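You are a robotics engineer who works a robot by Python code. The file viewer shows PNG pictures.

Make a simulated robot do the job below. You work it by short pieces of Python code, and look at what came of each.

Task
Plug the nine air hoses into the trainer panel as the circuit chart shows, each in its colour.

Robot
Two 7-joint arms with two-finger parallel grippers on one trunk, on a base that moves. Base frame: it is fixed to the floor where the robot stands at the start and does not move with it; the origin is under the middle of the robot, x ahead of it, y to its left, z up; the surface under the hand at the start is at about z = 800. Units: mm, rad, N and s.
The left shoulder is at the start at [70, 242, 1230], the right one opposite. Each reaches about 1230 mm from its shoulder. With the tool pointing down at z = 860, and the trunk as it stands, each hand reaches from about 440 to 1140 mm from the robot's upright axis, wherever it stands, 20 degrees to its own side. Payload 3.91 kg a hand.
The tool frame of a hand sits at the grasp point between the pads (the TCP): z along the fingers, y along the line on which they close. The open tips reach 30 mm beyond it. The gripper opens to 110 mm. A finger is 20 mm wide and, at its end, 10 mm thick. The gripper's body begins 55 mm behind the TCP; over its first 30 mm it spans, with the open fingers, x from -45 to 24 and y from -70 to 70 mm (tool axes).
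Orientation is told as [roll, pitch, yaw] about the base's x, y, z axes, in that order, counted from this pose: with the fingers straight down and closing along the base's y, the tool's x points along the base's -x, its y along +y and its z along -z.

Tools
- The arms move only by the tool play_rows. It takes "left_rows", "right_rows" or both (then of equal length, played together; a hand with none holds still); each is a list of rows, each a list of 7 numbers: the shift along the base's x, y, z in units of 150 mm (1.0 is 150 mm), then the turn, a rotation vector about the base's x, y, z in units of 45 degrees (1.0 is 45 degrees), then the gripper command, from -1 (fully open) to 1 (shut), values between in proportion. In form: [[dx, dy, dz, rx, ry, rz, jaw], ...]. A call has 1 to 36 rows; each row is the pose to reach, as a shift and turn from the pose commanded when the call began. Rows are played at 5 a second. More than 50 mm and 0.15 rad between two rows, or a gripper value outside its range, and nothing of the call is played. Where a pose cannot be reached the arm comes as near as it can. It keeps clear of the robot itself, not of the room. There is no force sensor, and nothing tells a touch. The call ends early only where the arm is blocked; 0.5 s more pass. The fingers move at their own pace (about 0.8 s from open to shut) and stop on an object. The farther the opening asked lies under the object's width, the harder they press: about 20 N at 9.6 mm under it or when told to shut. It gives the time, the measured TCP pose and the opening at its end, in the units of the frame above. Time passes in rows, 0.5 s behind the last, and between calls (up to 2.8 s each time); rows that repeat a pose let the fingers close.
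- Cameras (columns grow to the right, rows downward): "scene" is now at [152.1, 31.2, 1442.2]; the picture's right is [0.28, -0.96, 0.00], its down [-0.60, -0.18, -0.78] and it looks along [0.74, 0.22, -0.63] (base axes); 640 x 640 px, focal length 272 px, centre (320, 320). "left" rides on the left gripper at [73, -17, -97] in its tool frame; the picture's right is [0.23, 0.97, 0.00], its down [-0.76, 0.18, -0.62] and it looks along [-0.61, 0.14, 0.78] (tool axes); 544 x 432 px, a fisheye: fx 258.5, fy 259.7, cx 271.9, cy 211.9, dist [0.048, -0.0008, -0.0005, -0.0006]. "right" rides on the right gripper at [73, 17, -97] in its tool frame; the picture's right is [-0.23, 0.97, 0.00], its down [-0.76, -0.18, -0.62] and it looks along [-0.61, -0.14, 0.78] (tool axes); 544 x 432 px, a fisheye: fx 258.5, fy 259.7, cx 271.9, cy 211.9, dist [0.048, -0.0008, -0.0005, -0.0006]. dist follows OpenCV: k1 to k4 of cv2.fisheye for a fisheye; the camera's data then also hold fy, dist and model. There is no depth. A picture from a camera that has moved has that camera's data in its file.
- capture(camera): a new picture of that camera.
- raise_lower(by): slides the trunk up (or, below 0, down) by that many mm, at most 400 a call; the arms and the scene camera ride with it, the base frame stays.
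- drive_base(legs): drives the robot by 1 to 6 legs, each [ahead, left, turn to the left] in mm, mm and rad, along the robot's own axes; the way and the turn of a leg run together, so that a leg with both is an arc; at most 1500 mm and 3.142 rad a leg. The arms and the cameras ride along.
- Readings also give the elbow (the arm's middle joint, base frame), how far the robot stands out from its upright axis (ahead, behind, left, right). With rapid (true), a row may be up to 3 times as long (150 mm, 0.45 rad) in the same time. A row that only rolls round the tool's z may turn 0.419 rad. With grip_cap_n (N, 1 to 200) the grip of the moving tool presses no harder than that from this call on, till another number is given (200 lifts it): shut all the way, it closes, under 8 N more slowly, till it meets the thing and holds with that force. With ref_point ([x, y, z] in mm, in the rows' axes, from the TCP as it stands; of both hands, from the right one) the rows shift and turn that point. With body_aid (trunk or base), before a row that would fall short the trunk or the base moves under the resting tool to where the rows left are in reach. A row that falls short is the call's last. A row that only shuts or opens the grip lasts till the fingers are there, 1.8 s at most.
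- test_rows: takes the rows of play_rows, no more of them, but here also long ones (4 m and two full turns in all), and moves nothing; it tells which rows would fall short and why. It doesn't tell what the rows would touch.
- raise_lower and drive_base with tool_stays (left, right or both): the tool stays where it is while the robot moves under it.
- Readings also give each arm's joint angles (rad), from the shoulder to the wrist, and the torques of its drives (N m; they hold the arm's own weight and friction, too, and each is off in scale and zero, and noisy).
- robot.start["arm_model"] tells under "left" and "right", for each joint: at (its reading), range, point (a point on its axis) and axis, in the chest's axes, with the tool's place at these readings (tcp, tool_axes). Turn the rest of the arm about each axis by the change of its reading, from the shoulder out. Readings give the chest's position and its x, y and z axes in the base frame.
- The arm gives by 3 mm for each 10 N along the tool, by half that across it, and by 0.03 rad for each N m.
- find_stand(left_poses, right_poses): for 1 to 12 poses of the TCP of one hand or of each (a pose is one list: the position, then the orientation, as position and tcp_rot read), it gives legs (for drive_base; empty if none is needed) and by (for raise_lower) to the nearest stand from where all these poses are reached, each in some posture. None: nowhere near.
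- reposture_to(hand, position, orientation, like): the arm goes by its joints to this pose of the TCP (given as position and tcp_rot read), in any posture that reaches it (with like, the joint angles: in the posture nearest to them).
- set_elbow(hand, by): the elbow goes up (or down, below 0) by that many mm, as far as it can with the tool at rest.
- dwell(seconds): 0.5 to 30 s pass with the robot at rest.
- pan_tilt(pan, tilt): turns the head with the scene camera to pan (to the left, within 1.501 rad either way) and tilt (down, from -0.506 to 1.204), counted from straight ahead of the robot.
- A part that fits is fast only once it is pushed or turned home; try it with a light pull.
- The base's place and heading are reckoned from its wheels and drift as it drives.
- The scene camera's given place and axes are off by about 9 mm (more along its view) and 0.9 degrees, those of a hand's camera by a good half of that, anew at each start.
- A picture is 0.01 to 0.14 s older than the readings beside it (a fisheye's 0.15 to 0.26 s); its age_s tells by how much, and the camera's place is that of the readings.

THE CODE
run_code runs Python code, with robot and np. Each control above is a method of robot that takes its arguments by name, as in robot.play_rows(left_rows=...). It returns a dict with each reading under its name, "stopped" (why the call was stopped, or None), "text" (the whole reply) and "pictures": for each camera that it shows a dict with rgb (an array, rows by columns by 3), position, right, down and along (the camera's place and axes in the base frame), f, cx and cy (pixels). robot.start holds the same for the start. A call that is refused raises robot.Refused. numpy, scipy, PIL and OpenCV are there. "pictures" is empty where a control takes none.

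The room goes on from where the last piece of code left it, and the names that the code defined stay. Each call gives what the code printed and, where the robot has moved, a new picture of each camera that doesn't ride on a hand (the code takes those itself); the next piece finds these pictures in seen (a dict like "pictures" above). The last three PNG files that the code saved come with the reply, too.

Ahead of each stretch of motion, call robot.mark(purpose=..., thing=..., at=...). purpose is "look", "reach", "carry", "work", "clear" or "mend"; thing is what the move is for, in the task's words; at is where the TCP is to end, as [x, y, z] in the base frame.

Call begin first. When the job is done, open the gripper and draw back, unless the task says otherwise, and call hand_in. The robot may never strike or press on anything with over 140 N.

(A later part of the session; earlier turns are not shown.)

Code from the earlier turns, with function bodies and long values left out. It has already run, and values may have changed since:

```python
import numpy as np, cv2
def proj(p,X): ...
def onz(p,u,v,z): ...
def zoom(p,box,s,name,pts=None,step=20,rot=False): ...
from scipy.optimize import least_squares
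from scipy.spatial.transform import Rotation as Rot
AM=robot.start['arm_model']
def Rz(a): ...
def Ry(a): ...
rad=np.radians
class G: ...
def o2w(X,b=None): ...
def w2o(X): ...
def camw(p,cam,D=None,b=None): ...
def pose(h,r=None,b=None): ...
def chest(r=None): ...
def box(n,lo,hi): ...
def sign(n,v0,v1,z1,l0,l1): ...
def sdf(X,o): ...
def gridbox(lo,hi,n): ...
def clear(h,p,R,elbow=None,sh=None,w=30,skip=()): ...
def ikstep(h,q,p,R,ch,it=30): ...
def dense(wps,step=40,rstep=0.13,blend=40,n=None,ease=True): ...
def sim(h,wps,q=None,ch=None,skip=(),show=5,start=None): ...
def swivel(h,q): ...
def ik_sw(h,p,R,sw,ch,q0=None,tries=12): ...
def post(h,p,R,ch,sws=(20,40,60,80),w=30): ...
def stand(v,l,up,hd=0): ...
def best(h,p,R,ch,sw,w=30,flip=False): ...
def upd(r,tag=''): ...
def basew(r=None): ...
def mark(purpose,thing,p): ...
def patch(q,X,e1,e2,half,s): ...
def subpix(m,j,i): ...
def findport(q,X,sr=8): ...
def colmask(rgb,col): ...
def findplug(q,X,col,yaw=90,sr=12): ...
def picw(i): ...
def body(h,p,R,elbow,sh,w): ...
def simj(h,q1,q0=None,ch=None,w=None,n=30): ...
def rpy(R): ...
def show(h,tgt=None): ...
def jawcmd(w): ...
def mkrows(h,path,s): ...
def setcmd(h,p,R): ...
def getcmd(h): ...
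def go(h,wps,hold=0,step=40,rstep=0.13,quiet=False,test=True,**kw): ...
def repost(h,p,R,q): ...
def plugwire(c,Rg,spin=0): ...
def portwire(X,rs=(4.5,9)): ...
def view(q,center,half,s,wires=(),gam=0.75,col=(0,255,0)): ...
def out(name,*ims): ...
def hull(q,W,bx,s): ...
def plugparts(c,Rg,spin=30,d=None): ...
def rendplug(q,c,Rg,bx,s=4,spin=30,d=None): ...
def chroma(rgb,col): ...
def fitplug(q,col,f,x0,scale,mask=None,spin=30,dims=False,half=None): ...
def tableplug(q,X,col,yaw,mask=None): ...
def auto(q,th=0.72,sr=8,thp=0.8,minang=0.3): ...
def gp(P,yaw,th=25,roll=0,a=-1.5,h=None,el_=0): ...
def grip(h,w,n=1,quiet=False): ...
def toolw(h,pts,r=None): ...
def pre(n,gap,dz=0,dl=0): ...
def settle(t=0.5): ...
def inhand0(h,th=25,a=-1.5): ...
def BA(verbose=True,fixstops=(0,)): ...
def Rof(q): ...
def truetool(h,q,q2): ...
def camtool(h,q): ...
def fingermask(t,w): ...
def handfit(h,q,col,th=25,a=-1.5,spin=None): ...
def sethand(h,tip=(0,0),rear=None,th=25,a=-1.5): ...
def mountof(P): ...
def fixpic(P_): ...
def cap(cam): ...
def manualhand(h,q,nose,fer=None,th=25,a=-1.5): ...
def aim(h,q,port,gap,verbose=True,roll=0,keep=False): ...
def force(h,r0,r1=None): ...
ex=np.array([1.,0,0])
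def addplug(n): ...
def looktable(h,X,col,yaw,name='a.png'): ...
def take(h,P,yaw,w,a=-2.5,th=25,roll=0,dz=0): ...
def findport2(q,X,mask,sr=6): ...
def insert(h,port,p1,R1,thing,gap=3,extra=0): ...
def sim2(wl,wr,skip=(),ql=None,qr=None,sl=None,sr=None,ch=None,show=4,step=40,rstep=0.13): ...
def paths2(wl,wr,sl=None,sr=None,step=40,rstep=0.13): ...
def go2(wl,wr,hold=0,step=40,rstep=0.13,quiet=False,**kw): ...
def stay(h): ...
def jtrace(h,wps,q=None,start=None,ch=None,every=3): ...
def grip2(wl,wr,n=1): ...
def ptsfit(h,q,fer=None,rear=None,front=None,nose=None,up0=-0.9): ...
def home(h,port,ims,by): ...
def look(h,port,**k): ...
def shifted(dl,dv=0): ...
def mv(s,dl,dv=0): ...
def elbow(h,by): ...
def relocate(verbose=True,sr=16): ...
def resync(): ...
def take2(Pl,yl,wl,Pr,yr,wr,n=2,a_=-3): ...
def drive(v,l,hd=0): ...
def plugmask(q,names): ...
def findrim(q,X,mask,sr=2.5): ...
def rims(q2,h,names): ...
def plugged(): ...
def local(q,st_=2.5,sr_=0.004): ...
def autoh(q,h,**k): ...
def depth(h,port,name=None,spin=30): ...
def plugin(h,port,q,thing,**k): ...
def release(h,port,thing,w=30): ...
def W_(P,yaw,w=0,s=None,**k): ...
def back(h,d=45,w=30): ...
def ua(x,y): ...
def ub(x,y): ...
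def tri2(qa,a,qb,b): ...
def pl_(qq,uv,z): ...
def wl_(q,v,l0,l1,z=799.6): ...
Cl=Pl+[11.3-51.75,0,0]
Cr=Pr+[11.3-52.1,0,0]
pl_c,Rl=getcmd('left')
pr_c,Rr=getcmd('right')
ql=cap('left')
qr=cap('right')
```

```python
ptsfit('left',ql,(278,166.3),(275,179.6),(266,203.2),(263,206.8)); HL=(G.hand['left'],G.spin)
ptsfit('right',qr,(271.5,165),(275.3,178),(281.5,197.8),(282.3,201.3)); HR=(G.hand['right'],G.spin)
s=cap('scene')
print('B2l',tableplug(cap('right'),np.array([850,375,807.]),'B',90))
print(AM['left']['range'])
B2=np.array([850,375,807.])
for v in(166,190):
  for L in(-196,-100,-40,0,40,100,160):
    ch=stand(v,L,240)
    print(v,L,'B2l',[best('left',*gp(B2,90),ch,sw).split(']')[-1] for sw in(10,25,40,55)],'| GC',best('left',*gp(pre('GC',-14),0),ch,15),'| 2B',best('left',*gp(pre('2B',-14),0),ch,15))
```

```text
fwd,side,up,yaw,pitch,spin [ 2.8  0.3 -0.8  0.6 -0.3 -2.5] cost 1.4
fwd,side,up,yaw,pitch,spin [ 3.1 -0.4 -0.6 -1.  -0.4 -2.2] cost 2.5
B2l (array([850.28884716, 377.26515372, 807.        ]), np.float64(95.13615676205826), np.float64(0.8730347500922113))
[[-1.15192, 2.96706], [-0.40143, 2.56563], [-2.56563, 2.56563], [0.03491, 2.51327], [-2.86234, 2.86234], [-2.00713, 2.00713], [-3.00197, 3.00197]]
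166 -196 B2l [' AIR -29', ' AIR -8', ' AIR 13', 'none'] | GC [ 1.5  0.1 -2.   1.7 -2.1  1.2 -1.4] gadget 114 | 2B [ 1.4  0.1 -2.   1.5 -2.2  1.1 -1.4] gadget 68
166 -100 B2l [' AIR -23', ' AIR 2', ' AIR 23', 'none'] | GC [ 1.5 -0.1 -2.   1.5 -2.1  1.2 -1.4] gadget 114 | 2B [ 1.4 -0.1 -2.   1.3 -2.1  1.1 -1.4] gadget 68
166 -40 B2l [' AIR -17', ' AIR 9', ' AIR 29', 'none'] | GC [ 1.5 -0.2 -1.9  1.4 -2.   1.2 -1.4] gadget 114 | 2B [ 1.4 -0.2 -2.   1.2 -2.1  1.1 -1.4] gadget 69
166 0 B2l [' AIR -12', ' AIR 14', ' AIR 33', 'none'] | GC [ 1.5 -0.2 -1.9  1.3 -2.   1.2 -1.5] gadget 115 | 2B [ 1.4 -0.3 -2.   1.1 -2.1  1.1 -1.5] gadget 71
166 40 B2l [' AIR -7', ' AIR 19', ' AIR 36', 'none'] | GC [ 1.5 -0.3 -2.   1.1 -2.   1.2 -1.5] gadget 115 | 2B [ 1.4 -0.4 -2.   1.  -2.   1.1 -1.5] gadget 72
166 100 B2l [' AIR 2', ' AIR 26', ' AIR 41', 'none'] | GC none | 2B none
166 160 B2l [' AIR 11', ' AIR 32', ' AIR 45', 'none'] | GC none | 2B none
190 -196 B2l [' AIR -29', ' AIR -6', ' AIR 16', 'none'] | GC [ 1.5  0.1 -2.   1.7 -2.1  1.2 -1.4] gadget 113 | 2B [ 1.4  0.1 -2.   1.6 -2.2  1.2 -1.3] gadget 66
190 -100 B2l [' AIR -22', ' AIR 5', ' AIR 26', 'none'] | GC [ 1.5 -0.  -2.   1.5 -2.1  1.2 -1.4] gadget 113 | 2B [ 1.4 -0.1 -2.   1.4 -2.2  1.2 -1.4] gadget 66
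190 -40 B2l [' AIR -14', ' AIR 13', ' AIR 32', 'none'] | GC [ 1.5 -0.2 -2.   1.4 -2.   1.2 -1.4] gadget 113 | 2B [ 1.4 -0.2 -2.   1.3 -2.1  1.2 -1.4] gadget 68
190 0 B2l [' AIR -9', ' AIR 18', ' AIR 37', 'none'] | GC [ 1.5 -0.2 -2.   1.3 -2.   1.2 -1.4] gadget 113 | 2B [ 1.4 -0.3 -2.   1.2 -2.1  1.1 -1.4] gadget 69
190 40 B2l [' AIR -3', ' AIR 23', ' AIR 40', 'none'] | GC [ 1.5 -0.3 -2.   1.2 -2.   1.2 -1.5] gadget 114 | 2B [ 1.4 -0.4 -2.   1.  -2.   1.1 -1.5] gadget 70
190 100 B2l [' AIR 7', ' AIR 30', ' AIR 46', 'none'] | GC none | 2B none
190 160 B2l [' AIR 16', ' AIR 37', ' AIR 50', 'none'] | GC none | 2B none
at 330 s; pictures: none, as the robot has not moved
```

```python
X=onz(s,477,588,807); print(X); Y1=tableplug(s,X,'Y',75); print(Y1)
L=basew()[1]
wl=[W_(Cl+[-20,-20,110],88),W_([880,930,1100],75),W_([858,L+265,1205],50)]
wr=[W_(Cr+[-20,5,110],-88),W_([880,360,1130],-78),W_([855,L-300,1205],-50)]
r=sim2(wl,wr,show=6)
for LL in(-60,-20,0):
    print('---',LL)
    d=LL-L; ch=shifted(d,4)
    wl2=[W_([855,-120,1200],35),W_(pre('2B',38,190,15),15),W_(pre('2B',30,45),0),W_(pre('2B',22),0),W_(pre('2B',-14),0)]
    wr2=[W_([850,-620,1200],-35),W_([850,-700,1170],-25),W_([850,-700,1130],-20),W_([850,-700,1130],-20),W_([850,-700,1130],-20)]
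    r2=sim2(wl2,wr2,ql=r[0],qr=r[1],sl=mv(r[2],d,4),sr=mv(r[3],d,4),ch=ch,show=5)
    print(best('left',*gp(Y1[0],Y1[1]),ch,20))
```

```text
[523.0604673  149.98994071 807.        ]
(array([522.25644826, 147.90608553, 807.        ]), np.float64(82.9245893359558), np.float64(0.20820999195141773))
left q [ 1.67  0.9  -1.84  2.16 -2.    1.62 -0.98] err 0.2 lim 0.35 | wrist/wall 11@0, housing/wall 13@0, finger/table 15@0, flange/wall 32@0, cam/wall 38@0, finger/wall 51@0
right q [ 1.69  0.98 -1.87  2.17 -2.01  1.58 -1.04] err 0.2 lim 0.26 | wrist/wall 13@0, finger/table 15@0, housing/wall 16@0, flange/wall 34@0, cam/wall 41@0, forearm/wall 47@0
rows 17 arm-arm (262, 'wrist', 'wrist', 9) plug distance 561 641
--- -60
left q [ 1.34 -0.17 -1.97  1.28 -2.18  1.19 -1.43] err 0.2 lim 0.23 | finger/valve 1@21, housing/top 5@21, finger/plug2P 20@21, housing/gadget 30@21, flange/top 32@21
right q [ 1.68  1.52 -1.98  1.95 -2.04  1.   -2.2 ] err 0.3 lim 0.33 | finger/gadget 88@0, finger/plate 99@19, finger/top 101@19, housing/gadget 125@19, housing/wall 126@0
rows 22 arm-arm (140, 'wrist', 'wrist', 15) plug distance 324 559
[ 1.2  0.5 -2.4  2.2 -2.4  1.4  0.3] AIR 96
--- -20
left q [ 1.32 -0.24 -1.96  1.18 -2.15  1.18 -1.46] err 0.2 lim 0.16 | finger/valve 1@22, housing/top 5@22, finger/plug2P 20@22, housing/gadget 30@22, flange/top 32@22
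right q [ 1.69  1.55 -1.98  1.89 -2.    0.98 -2.3 ] err 0.3 lim 0.34 | finger/gadget 88@0, finger/plate 99@20, finger/top 101@20, housing/gadget 125@20, housing/wall 126@0
rows 23 arm-arm (140, 'wrist', 'wrist', 16) plug distance 324 559
[ 1.3  0.4 -2.4  2.1 -2.3  1.4  0.4] AIR 86
--- 0
left q [ 1.31 -0.28 -1.96  1.13 -2.14  1.18 -1.48] err 0.2 lim 0.12 | finger/valve 1@23, housing/top 5@23, finger/plug2P 20@23, housing/gadget 30@23, flange/top 32@23
right q [ 1.69  1.56 -1.97  1.86 -1.97  0.96 -2.34] err 0.3 lim 0.34 | finger/gadget 89@1, finger/plate 99@21, finger/top 101@21, housing/gadget 125@21, housing/wall 126@0
rows 24 arm-arm (141, 'wrist', 'wrist', 17) plug distance 324 559
[ 1.3  0.3 -2.4  2.1 -2.3  1.4  0.4] AIR 82
at 330 s; pictures: none, as the robot has not moved
```

```python
for LL in(-20,10):
  d=L-LL
  for port in('2B','GC'):
    wl2=[W_([855,-120,1200],35),W_(pre(port,38,150,15),15),W_(pre(port,30,45),0),W_(pre(port,22),0),W_(pre(port,-14),0)]
    wr2=[W_([850,-620,1200],-35),W_([850,-700,1170],-25),W_([850,-700,1130],-20),W_([850,-700,1130],-20),W_([850,-700,1130],-20)]
    a=[x[:3] for x in wl]+[mv(x,d,-4)[:3] for x in wl2]; b=[x[:3] for x in wr]+[mv(x,d,-4)[:3] for x in wr2]
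    t=robot.test_rows(left_rows=mkrows('left',a,getcmd('left')),right_rows=mkrows('right',b,getcmd('right')))
    print(LL,port,t['text'][:400])
```

```text
-20 2B every row is in reach
-20 GC every row is in reach
10 2B every row is in reach
10 GC every row is in reach
at 330 s; pictures: scene
```

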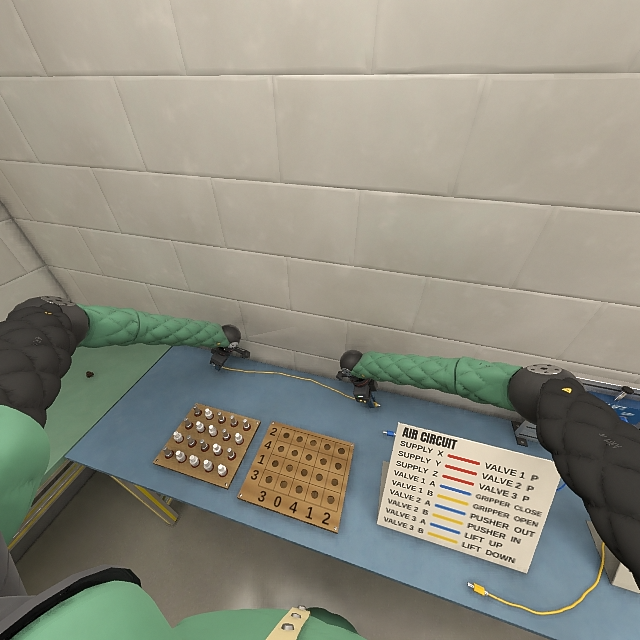

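```python
mark('carry','yellow air hose',gp(pre('2B',11,0,1),0)[0])
go2(wl,wr)
drive(178,-15)
s,pl,pr=relocate(sr=20)
zoom(s,(250,250,640,600),3.2,'a.png'); out('b.png',pl['rgb'],pr['rgb'])
wl2=[W_([855,-120,1200],35),W_(pre('2B',38,190,15),15),W_(pre('2B',30,45),0),W_(pre('2B',22),0),W_(pre('2B',11,0,1),0,s=.5)]
wr2=[W_([850,-620,1200],-35),W_([850,-700,1170],-25),W_([850,-700,1130],-20),W_([850,-700,1125],-20),W_([850,-700,1125],-20)]
r=sim2(wl2,wr2,show=6,step=36)
```

```text
left t=334.6 p=[ 848.8  705.9 1231.8] w=14.7 q=[ 1.68  0.91 -1.84  2.18 -2.    1.62 -0.97] sw=9 elbow=[ 601. 1102. 1507.] trunk=1478.1 err=[-0.1 -0.1  0.9] [ 0.03 -0.02  0.33]
right t=334.6 p=[ 846.4  162.4 1231.6] w=14.7 q=[ 1.7   0.98 -1.87  2.18 -2.01  1.59 -1.03] sw=9 elbow=[ 573. -217. 1510.] trunk=1478.1 err=[ 0.5 -0.2  0.7] [-0.15 -0.06  0.04]
base [ 1.74214e+02 -1.16670e+01  8.00000e-03]
scene 166 2B:0.95[8.9 2.6] GC:0.96[8.7 2.2] GO:0.96[8.2 1.6] PI:0.96[9.8 3.3]
left 167 
right 168 GC:0.90[6.8 2.2] GO:0.95[5.6 1.6]
base [ 1.77402e+02 -7.18200e+00 -5.00000e-03] n 6 rms px 0.46
left q [ 1.33 -0.24 -1.97  1.24 -2.17  1.21 -1.4 ] err 0.2 lim 0.16 | finger/plug2P 22@25, finger/valve 26@25, cam/PEG 30@24, housing/top 30@25, finger/top 46@21, finger/supply 51@25
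right q [ 1.68  1.55 -1.98  1.88 -2.    0.97 -2.3 ] err 0.3 lim 0.34 | finger/gadget 86@1, finger/plate 99@24, finger/top 99@24, housing/wall 120@0, housing/gadget 122@24, housing/plate 125@24
rows 26 arm-arm (137, 'wrist', 'wrist', 18) plug distance 324 560
at 339 s; pictures: scene, a.png, b.png
```

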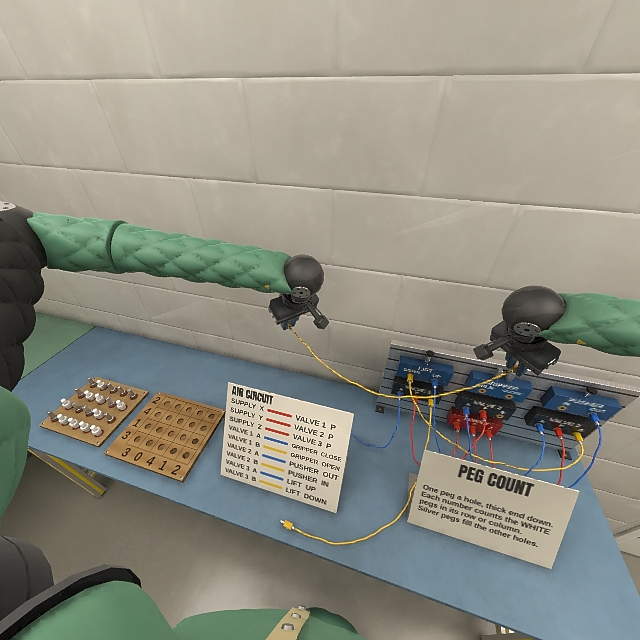

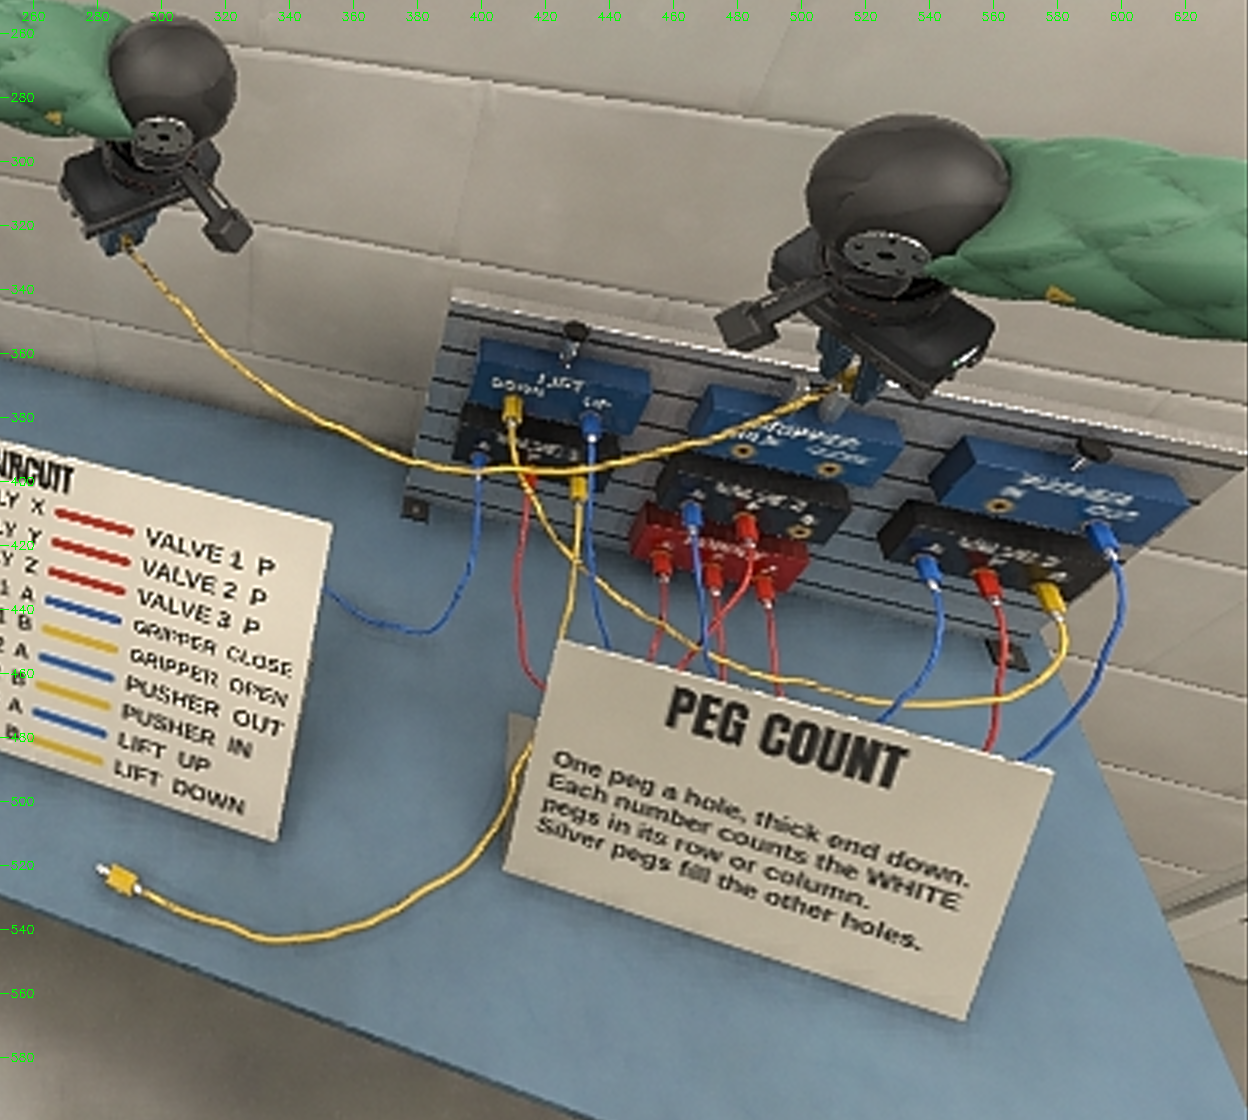

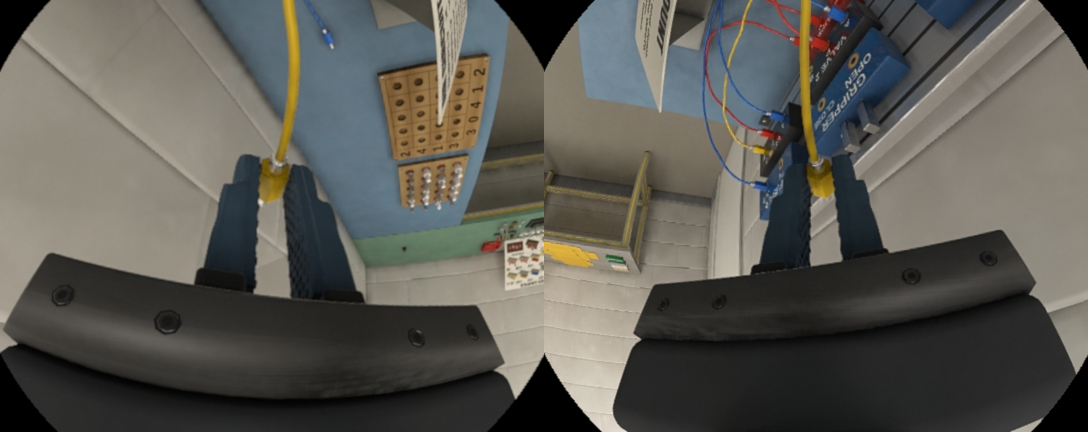

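```python
wl2=[W_([855,60,1190],45),W_([855,-90,1170],35),W_([855,-150,1160],30),W_([855,-165,1155],30),W_([855,-170,1155],30)]
wr2=[W_([852,-460,1185],-30),W_(pre('PI',38,80,0),-10),W_(pre('PI',30,20),0),W_(pre('PI',24),0),W_(pre('PI',11,0,1),0,s=.5)]
r=sim2(wl2,wr2,show=6,step=36)
mark('carry','yellow air hose',wr2[-1][0])
go2(wl2,wr2,hold=3,step=36); resync()
G.hand['right'],G.spin=HR
p1,R1,qR=look('right','PI',spin=G.spin)
s=cap('scene'); zoom(s,(340,270,640,540),4,'c.png');
```

```text
left q [ 1.56  0.14 -1.79  1.82 -1.99  1.62 -0.89] err 0.2 lim 0.34 | finger/gadget 63@12, finger/plate 89@13, finger/top 89@13, finger/plugLU 110@13, housing/wall 117@0, housing/gadget 119@11
right q [ 1.56  1.3  -2.05  1.95 -2.15  0.82 -2.23] err 0.1 lim 0.32 | finger/top 27@14, housing/gadget 35@14, finger/plugPO 44@14, finger/gadget 47@14, finger/valve 55@14, housing/top 55@14
rows 15 arm-arm (175, 'cam', 'wrist', 14) plug distance 358 559
left t=343.2 p=[ 841.7 -175.3 1180.6] w=14.7 q=[ 1.56  0.15 -1.79  1.84 -2.    1.64 -0.87] sw=8 elbow=[ 793.  277. 1464.] trunk=1481.1 err=[-1.   1.8 -0.3] [-0.09 -0.16  0.18]
right t=343.2 p=[ 875.  -506.5 1063.4] w=14.7 q=[ 1.53  1.32 -2.    1.97 -2.17  0.83 -2.22] sw=16 elbow=[ 415. -762. 1459.] trunk=1481.1 err=[0.3 1.5 0.1] [ 0.21 -0.33 -0.13]
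right 169 2B:0.99/1.0[0.2 2.7] GC:0.98/1.0[-0.2  1.5] GO:0.98/1.0[-1.8  1.7] PI:0.99/0.3[2.1 0.9]
4 ports rms 0.11; seen-cmd [-1.9 -0.7  0.7] [ 0.1 -0.4  0.1]; tip-port [-11.1  -0.4   0.2]; axis deg [-0.9 -0. ]
at 343 s; pictures: scene, a.png, c.png
```

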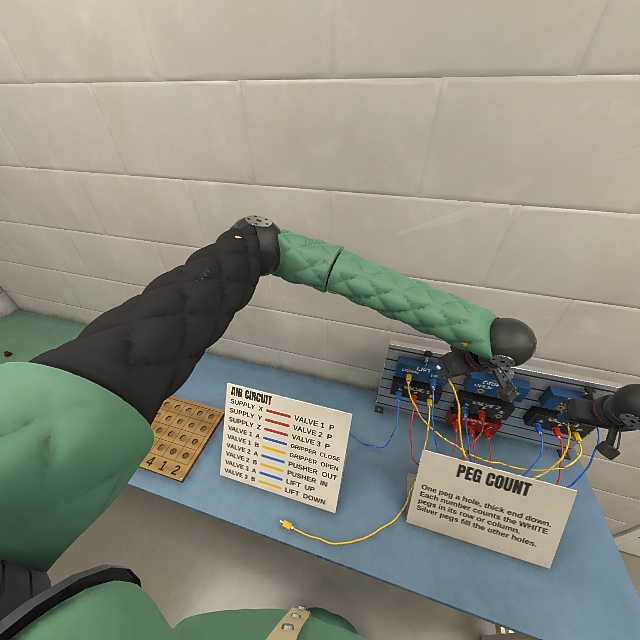

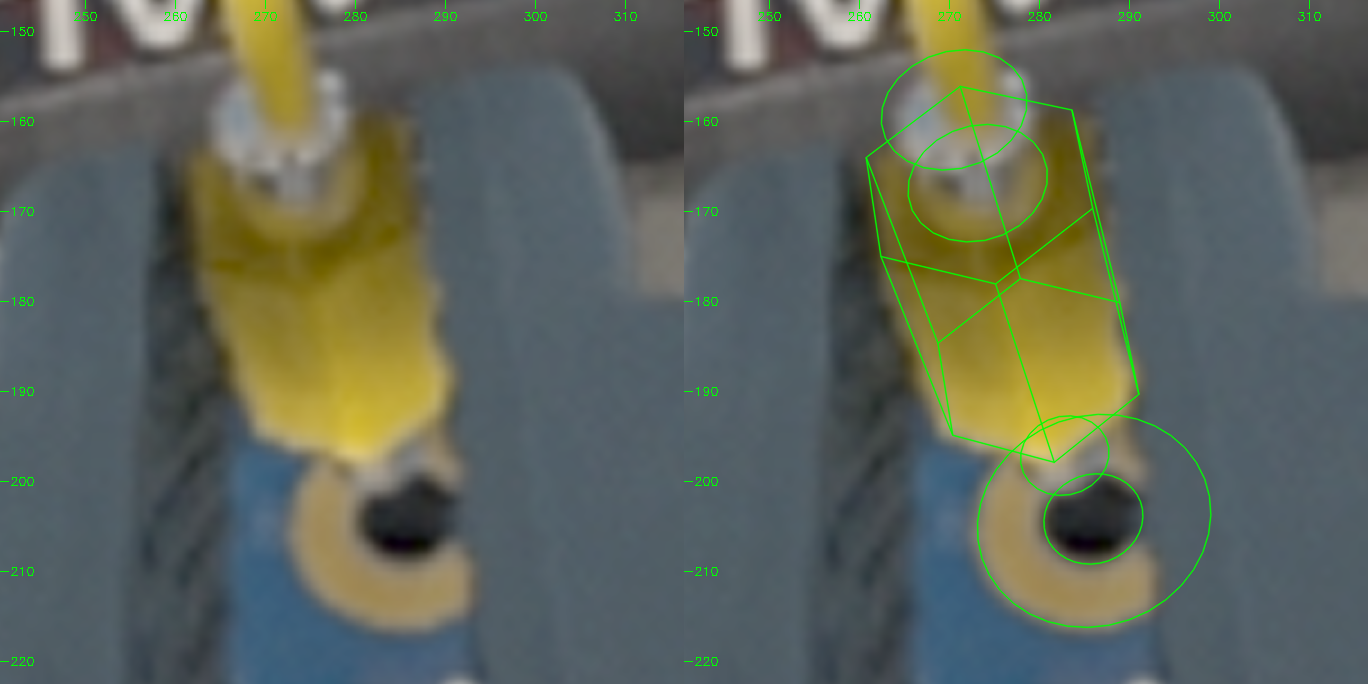

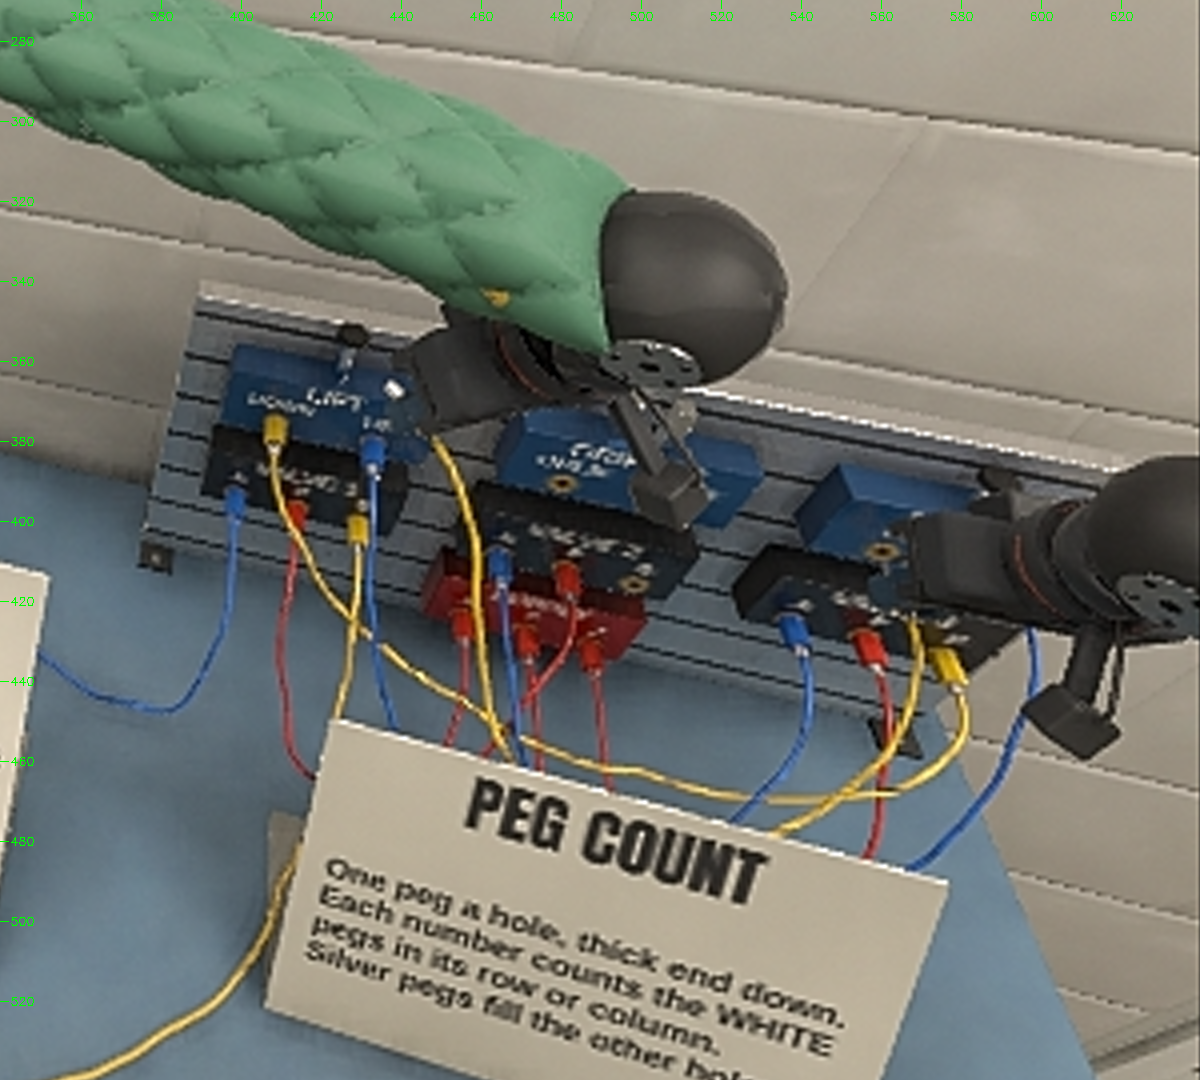

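```python
ptsfit('right',qR,(271.3,165.2),(274.7,178),(280.9,198),(282.6,201.5))
ok=plugin('right','PI',qR,'yellow air hose'); print(ok)
```

```text
fwd,side,up,yaw,pitch,spin [ 3.2 -0.4 -0.6 -0.9 -0.2 -0. ] cost 1.7
right 169 2B:0.99/1.0[0.2 2.7] GC:0.98/1.0[-0.2  1.5] GO:0.98/1.0[-1.8  1.7] PI:0.99/0.3[2.1 0.9]
4 ports rms 0.11; seen-cmd [-1.9 -0.7  0.7] [ 0.1 -0.4  0.1]; tip-port [-11.   -0.4   0.3]; axis deg [-0.8  0.1]
8 ports rms 0.09; seen-cmd [-7.2 -0.   1.6] [0.1 0.9 0. ]; tip-port [ 3.1  0.7 -0.1]; axis deg [-0.3 -1.3]
  force [18.5  1.2 -1.1]
NOT ENTERED?
False
at 345 s; pictures: scene, b.png, a.png
```

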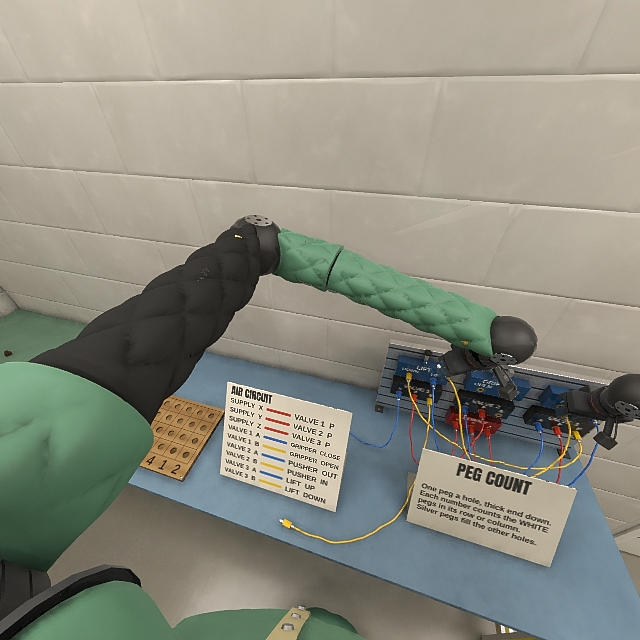

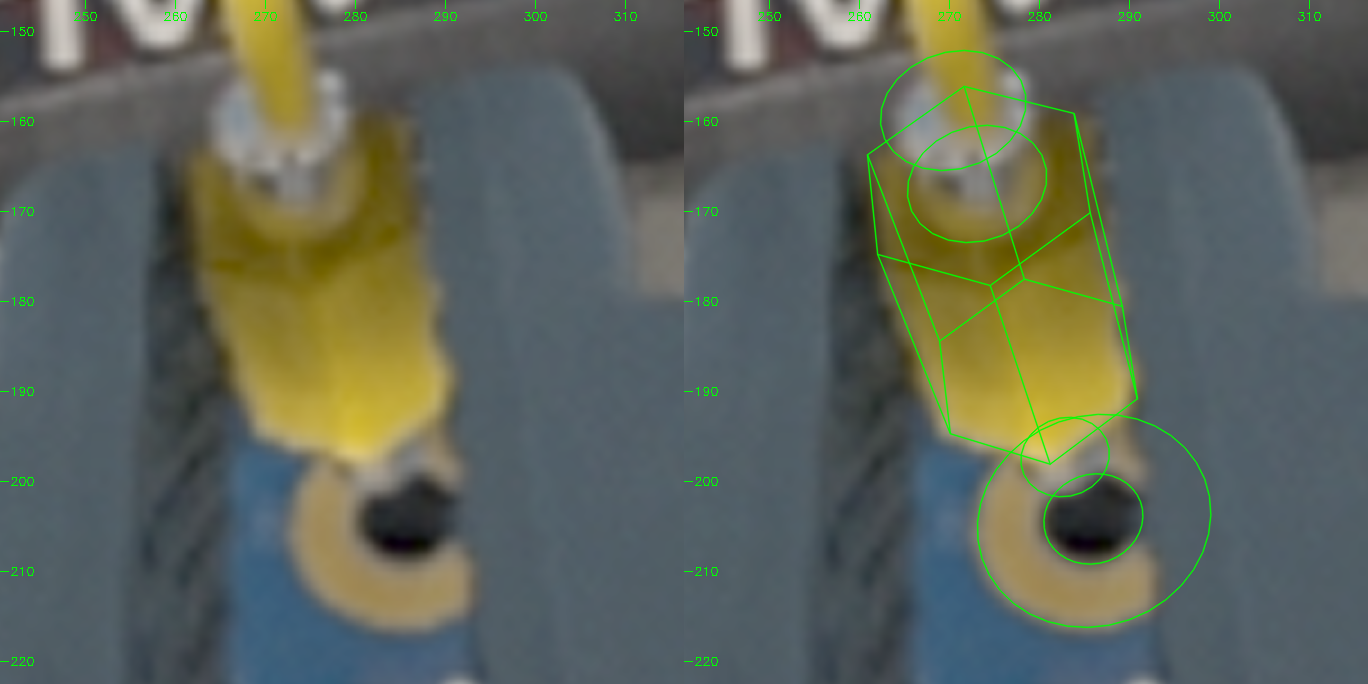

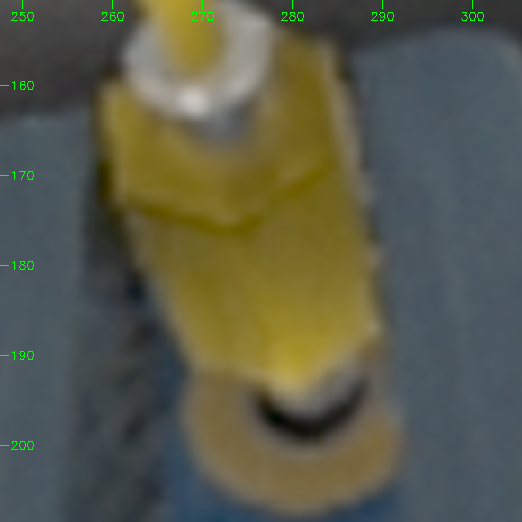

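```python
pc,Rc=getcmd('right'); mark('mend','yellow air hose',pc-10*ex)
go('right',[(pc-10*ex,Rc,0)],step=5,hold=3,quiet=True)
p1,R1,qR=look('right','PI',spin=G.spin,keep=True)
out('b.png',view(qR,(277,180),28,16,gam=0.6))
```

```text
right 172 2B:0.99/1.0[0.7 1.4] GC:0.98/1.0[0.5 1.2] GO:0.99/1.0[-0.3  1.4]
10 ports rms 0.08; seen-cmd [-0.1  0.6  0.1] [ 0.2 -0.1  0.2]; tip-port [ 0.6  1.4 -0.9]; axis deg [-0.2 -0.3]
at 346 s; pictures: scene, a.png, b.png
```

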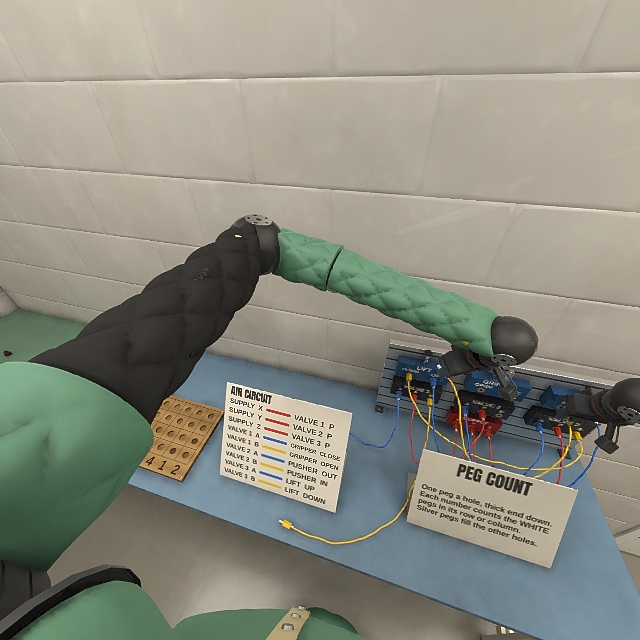

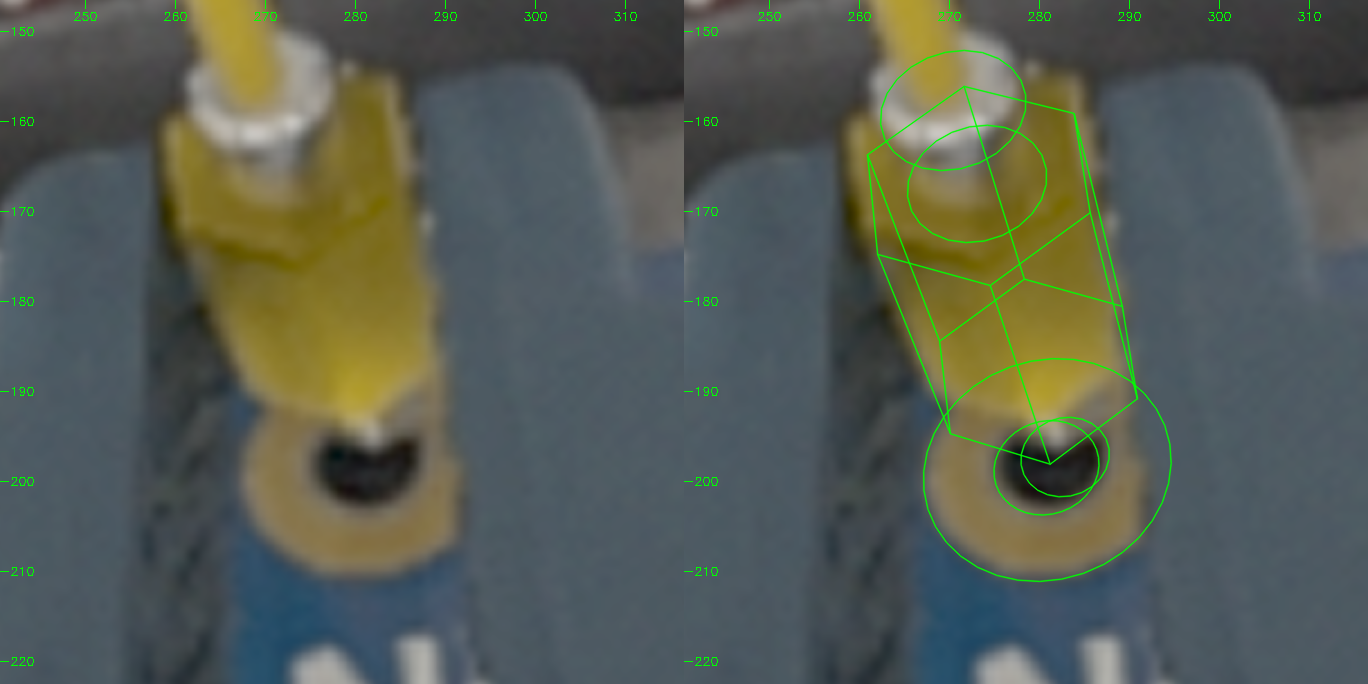

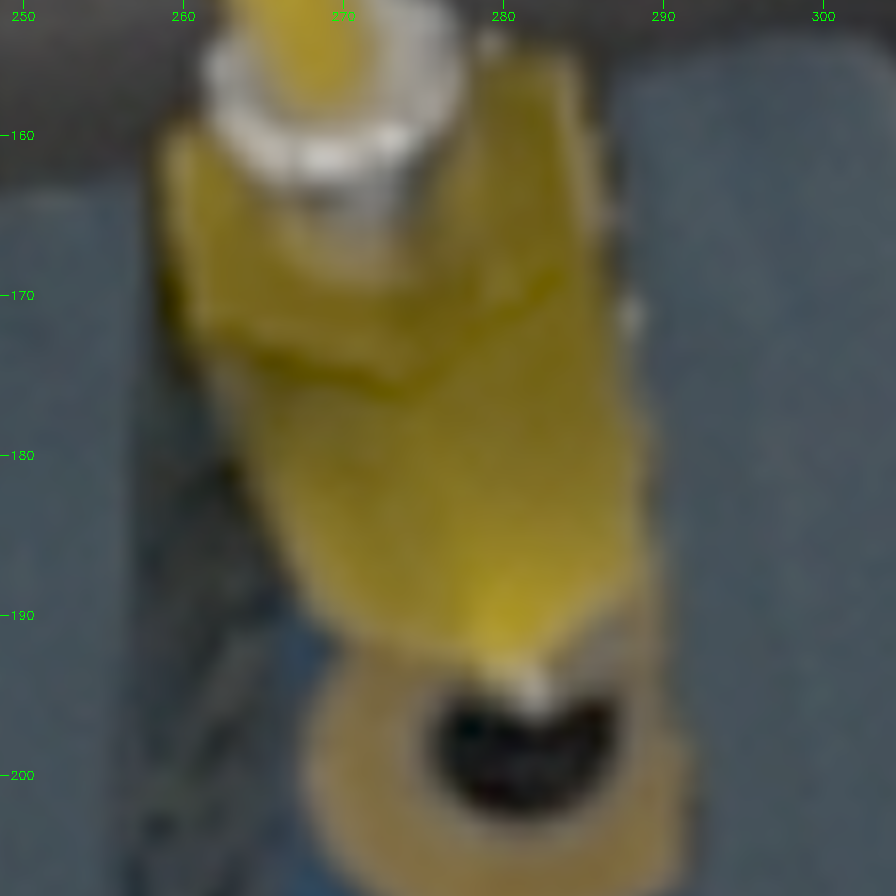

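```python
def ptsfit2(h,q,P4,f0,fs,ps=5,us=2.5):
    t=camtool(h,q); c0,Rp=inhand0(h,25,0)
    def pts(x):
        c=c0+Rp@x[:3]; R=Rp@Rz(rad(x[3]))@Ry(-rad(x[4])); sp=rad(x[5]); k=np.array([0,-np.sin(sp),np.cos(sp)])*7.5
        return c,R,[c+R@[-18.5,0,4.3],c+R@([-11.9,0,0]+k),c+R@([11.2,0,0]+k),c+R@[24,0,3.2]]
    def f(x):
        r=[]
        for X,uv,su in zip(pts(x)[2],P4,(1.0,0.7,0.7,1.2)):
            if uv is not None: r+=list((proj(t,X)-uv)/[su,0.5])
        return np.r_[r,(x[0]-f0)/fs,(x[1]-(0.1 if h=='left' else -0.4))/0.3,(x[2]+0.9)/us,x[3]/1.,x[4]/ps,x[5]/15]
    r=least_squares(f,[f0,0,-1,0,0,0]); c,R,_=pts(r.x); G.hand[h]=(c,R); G.spin=30+r.x[5]
    print('fwd,side,up,yaw,pitch,spin',np.round(r.x,1),'cost',round(r.cost,1))
P4=[(269.3,163.3),(273.2,176),(279.8,193.8),(281.8,196.3)]
ptsfit2('right',qR,P4,0.4,5); ptsfit2('right',qR,P4,0.4,0.4)
p1,R1,qR=look('right','PI',q=qR,spin=G.spin,gap=3)
pc,Rc=getcmd('right'); print(np.round(p1-pc,1),np.round(np.degrees(Rot.from_matrix(R1@Rc.T).as_rotvec()),1))
sim('right',[(p1,R1,0),(p1+15*ex,R1,0)],start=(pc,Rc,15))
```

```text
fwd,side,up,yaw,pitch,spin [-1.2 -0.5 -0.4 -0.4 -4.7 -0.1] cost 1.8
fwd,side,up,yaw,pitch,spin [ 0.4 -0.5 -1.3 -0.3 -4.3  0.9] cost 2.0
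right 172 2B:0.99/1.0[0.7 1.4] GC:0.98/1.0[0.5 1.2] GO:0.99/1.0[-0.3  1.4]
10 ports rms 0.08; seen-cmd [-0.1  0.6  0.1] [ 0.2 -0.1  0.2]; tip-port [-2.3  1.5 -3.4]; axis deg [ 0.4 -4.4]
[-2.8 -1.   0.5] [-0.1 -4.4 -0.6]
right q [ 1.54  1.28 -2.03  1.94 -2.24  0.78 -2.16] elbow [ 439. -769. 1451.] err 0.2 | finger/top 3@1/2, housing/gadget 18@1/2, finger/gadget 29@1/2, finger/plate 34@1/2, housing/top 44@1/2
at 346 s; pictures: a.png
```

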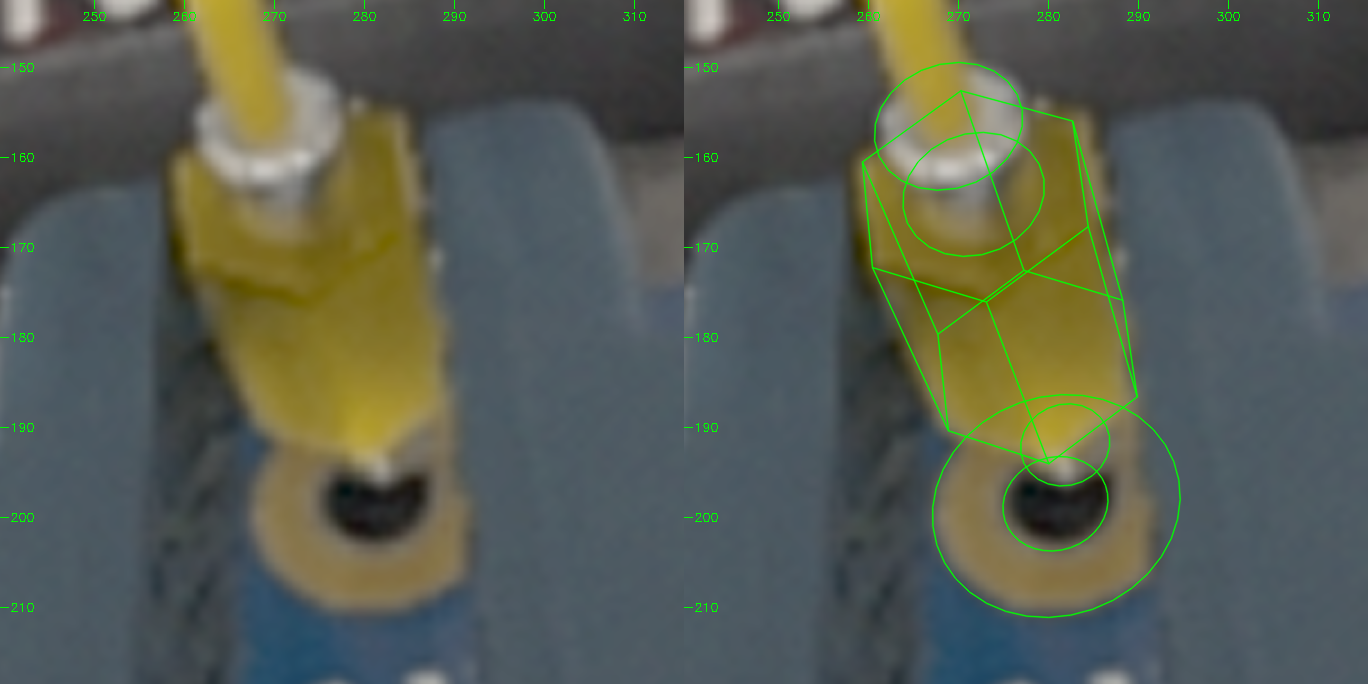

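```python
mark('mend','yellow air hose',p1+12*ex)
go('right',[(p1,R1,0)],step=5,hold=3,quiet=True)
p1,R1,qR=look('right','PI',spin=G.spin,gap=3,keep=True)
```

```text
right 173 2B:0.99/1.0[-0.2  1.7] GC:0.98/1.0[-0.5  0.7] GO:0.98/1.0[-2.   0.8]
10 ports rms 0.08; seen-cmd [-1.  -0.1  0.6] [0.1 0.2 0.2]; tip-port [-4.  -0.7  0.4]; axis deg [-0.2 -0.2]
at 348 s; pictures: scene, a.png
```

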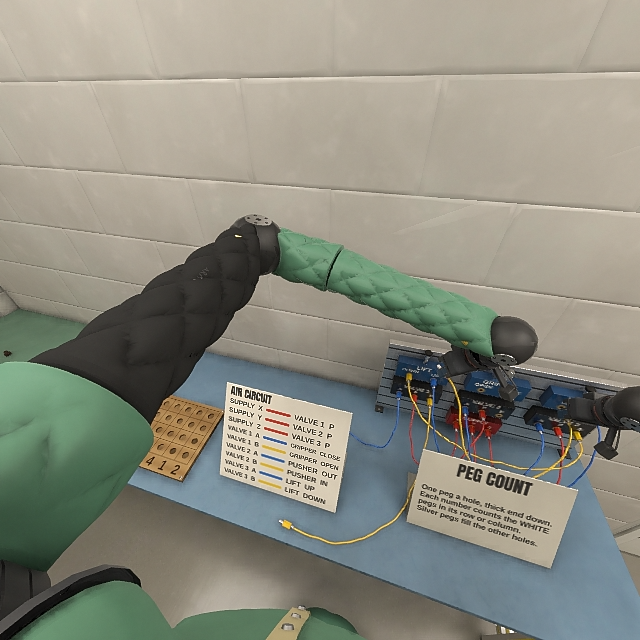

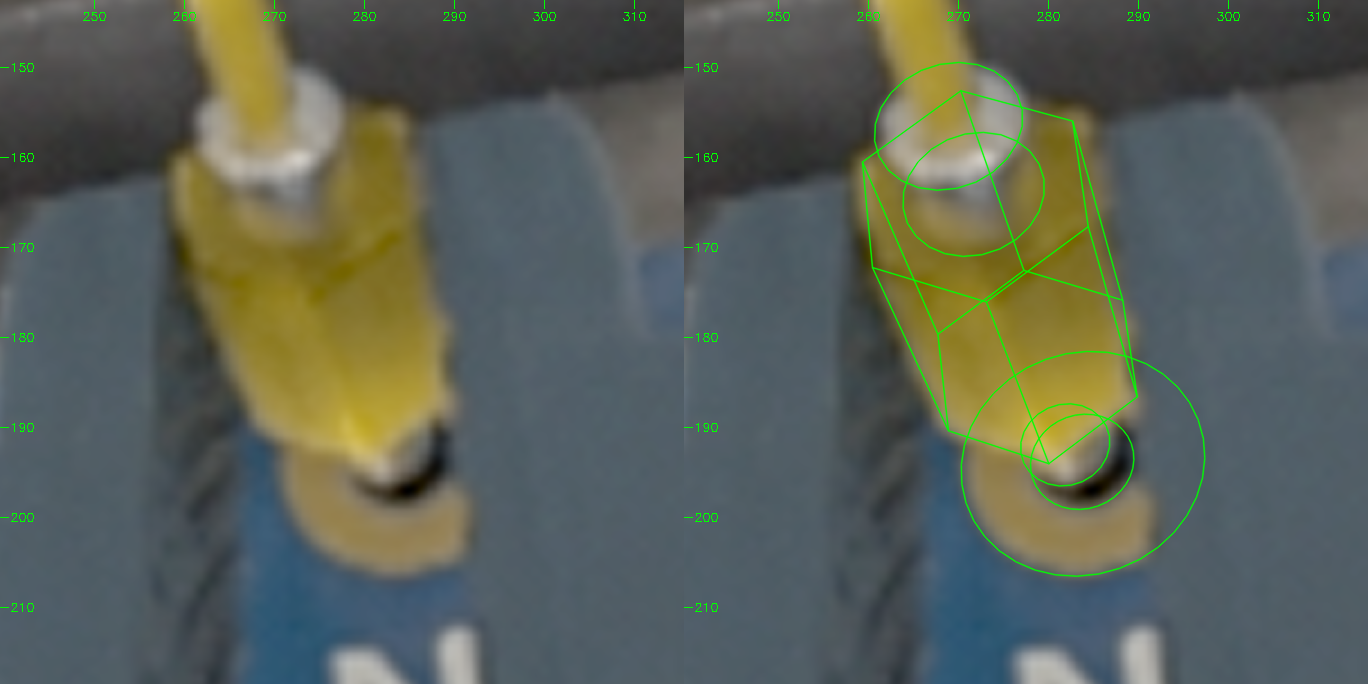

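```python
h='right'; r0=G.r0=G.last; G.free.discard('PI')
mark('work','yellow air hose',p1+17*ex)
go(h,[(p1,R1,0),(p1+13*ex,R1,0)],step=4.5,hold=1,quiet=True)
tip,dv,im=depth(h,'PI'); print(force(h,r0)[0]); out('a.png',im)
```

```text
8 ports rms 0.07; seen-cmd [-3.5 -0.1  0. ] [0.1 0.4 0.2]; tip-port [ 7.4 -0.  -0.7]; axis deg [-0.2 -0.5]
[ 8.  -0.7 -2.2]
at 349 s; pictures: scene, a.png
```

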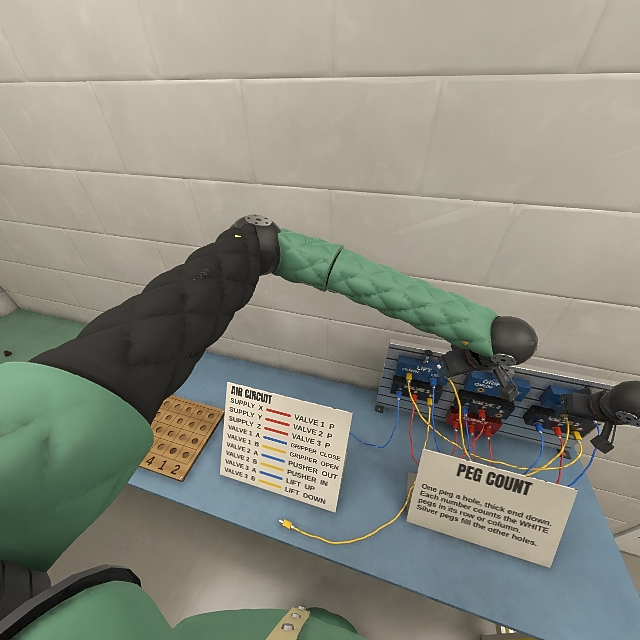

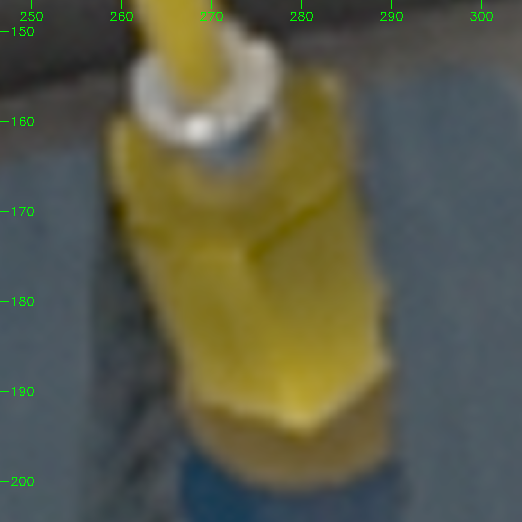

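```python
pc,Rc=getcmd(h)
go(h,[(pc+4.5*ex,Rc,0)],step=4.5,hold=1,quiet=True)
tip,dv,im=depth(h,'PI'); print(force(h,r0)[0]); ims=[im]
assert tip[0]>9.5
pc,Rc=getcmd(h); defl=G.dv0[0]-dv[0]; print('deflection',defl)
mark('mend','yellow air hose',pc-(defl+4)*ex)
go(h,[(pc-defl*ex,Rc,22),(pc-defl*ex,Rc,22),(pc-(defl+4)*ex,Rc,22)],step=4.5,hold=1,quiet=True)
grip(h,0,n=1)
qR=cap(h); out('a.png',im,view(qR,(277,179),29,9,gam=0.55))
```

```text
9 ports rms 0.08; seen-cmd [-4.5 -0.   0. ] [0.  0.5 0.2]; tip-port [10.8  0.1 -0.8]; axis deg [-0.2 -0.6]
[ 8.3 -0.1 -1.4]
deflection 3.530783242492589
right t=351.9 p=[ 892.2 -507.  1063.2] w=14.7 q=[ 1.53  1.3  -2.01  1.96 -2.25  0.78 -2.16] sw=17 elbow=[ 421. -761. 1456.] trunk=1477.9 err=[-0.7  1.3  0.1] [ 0.24  0.02 -0.15]
at 352 s; pictures: scene, a.png
```

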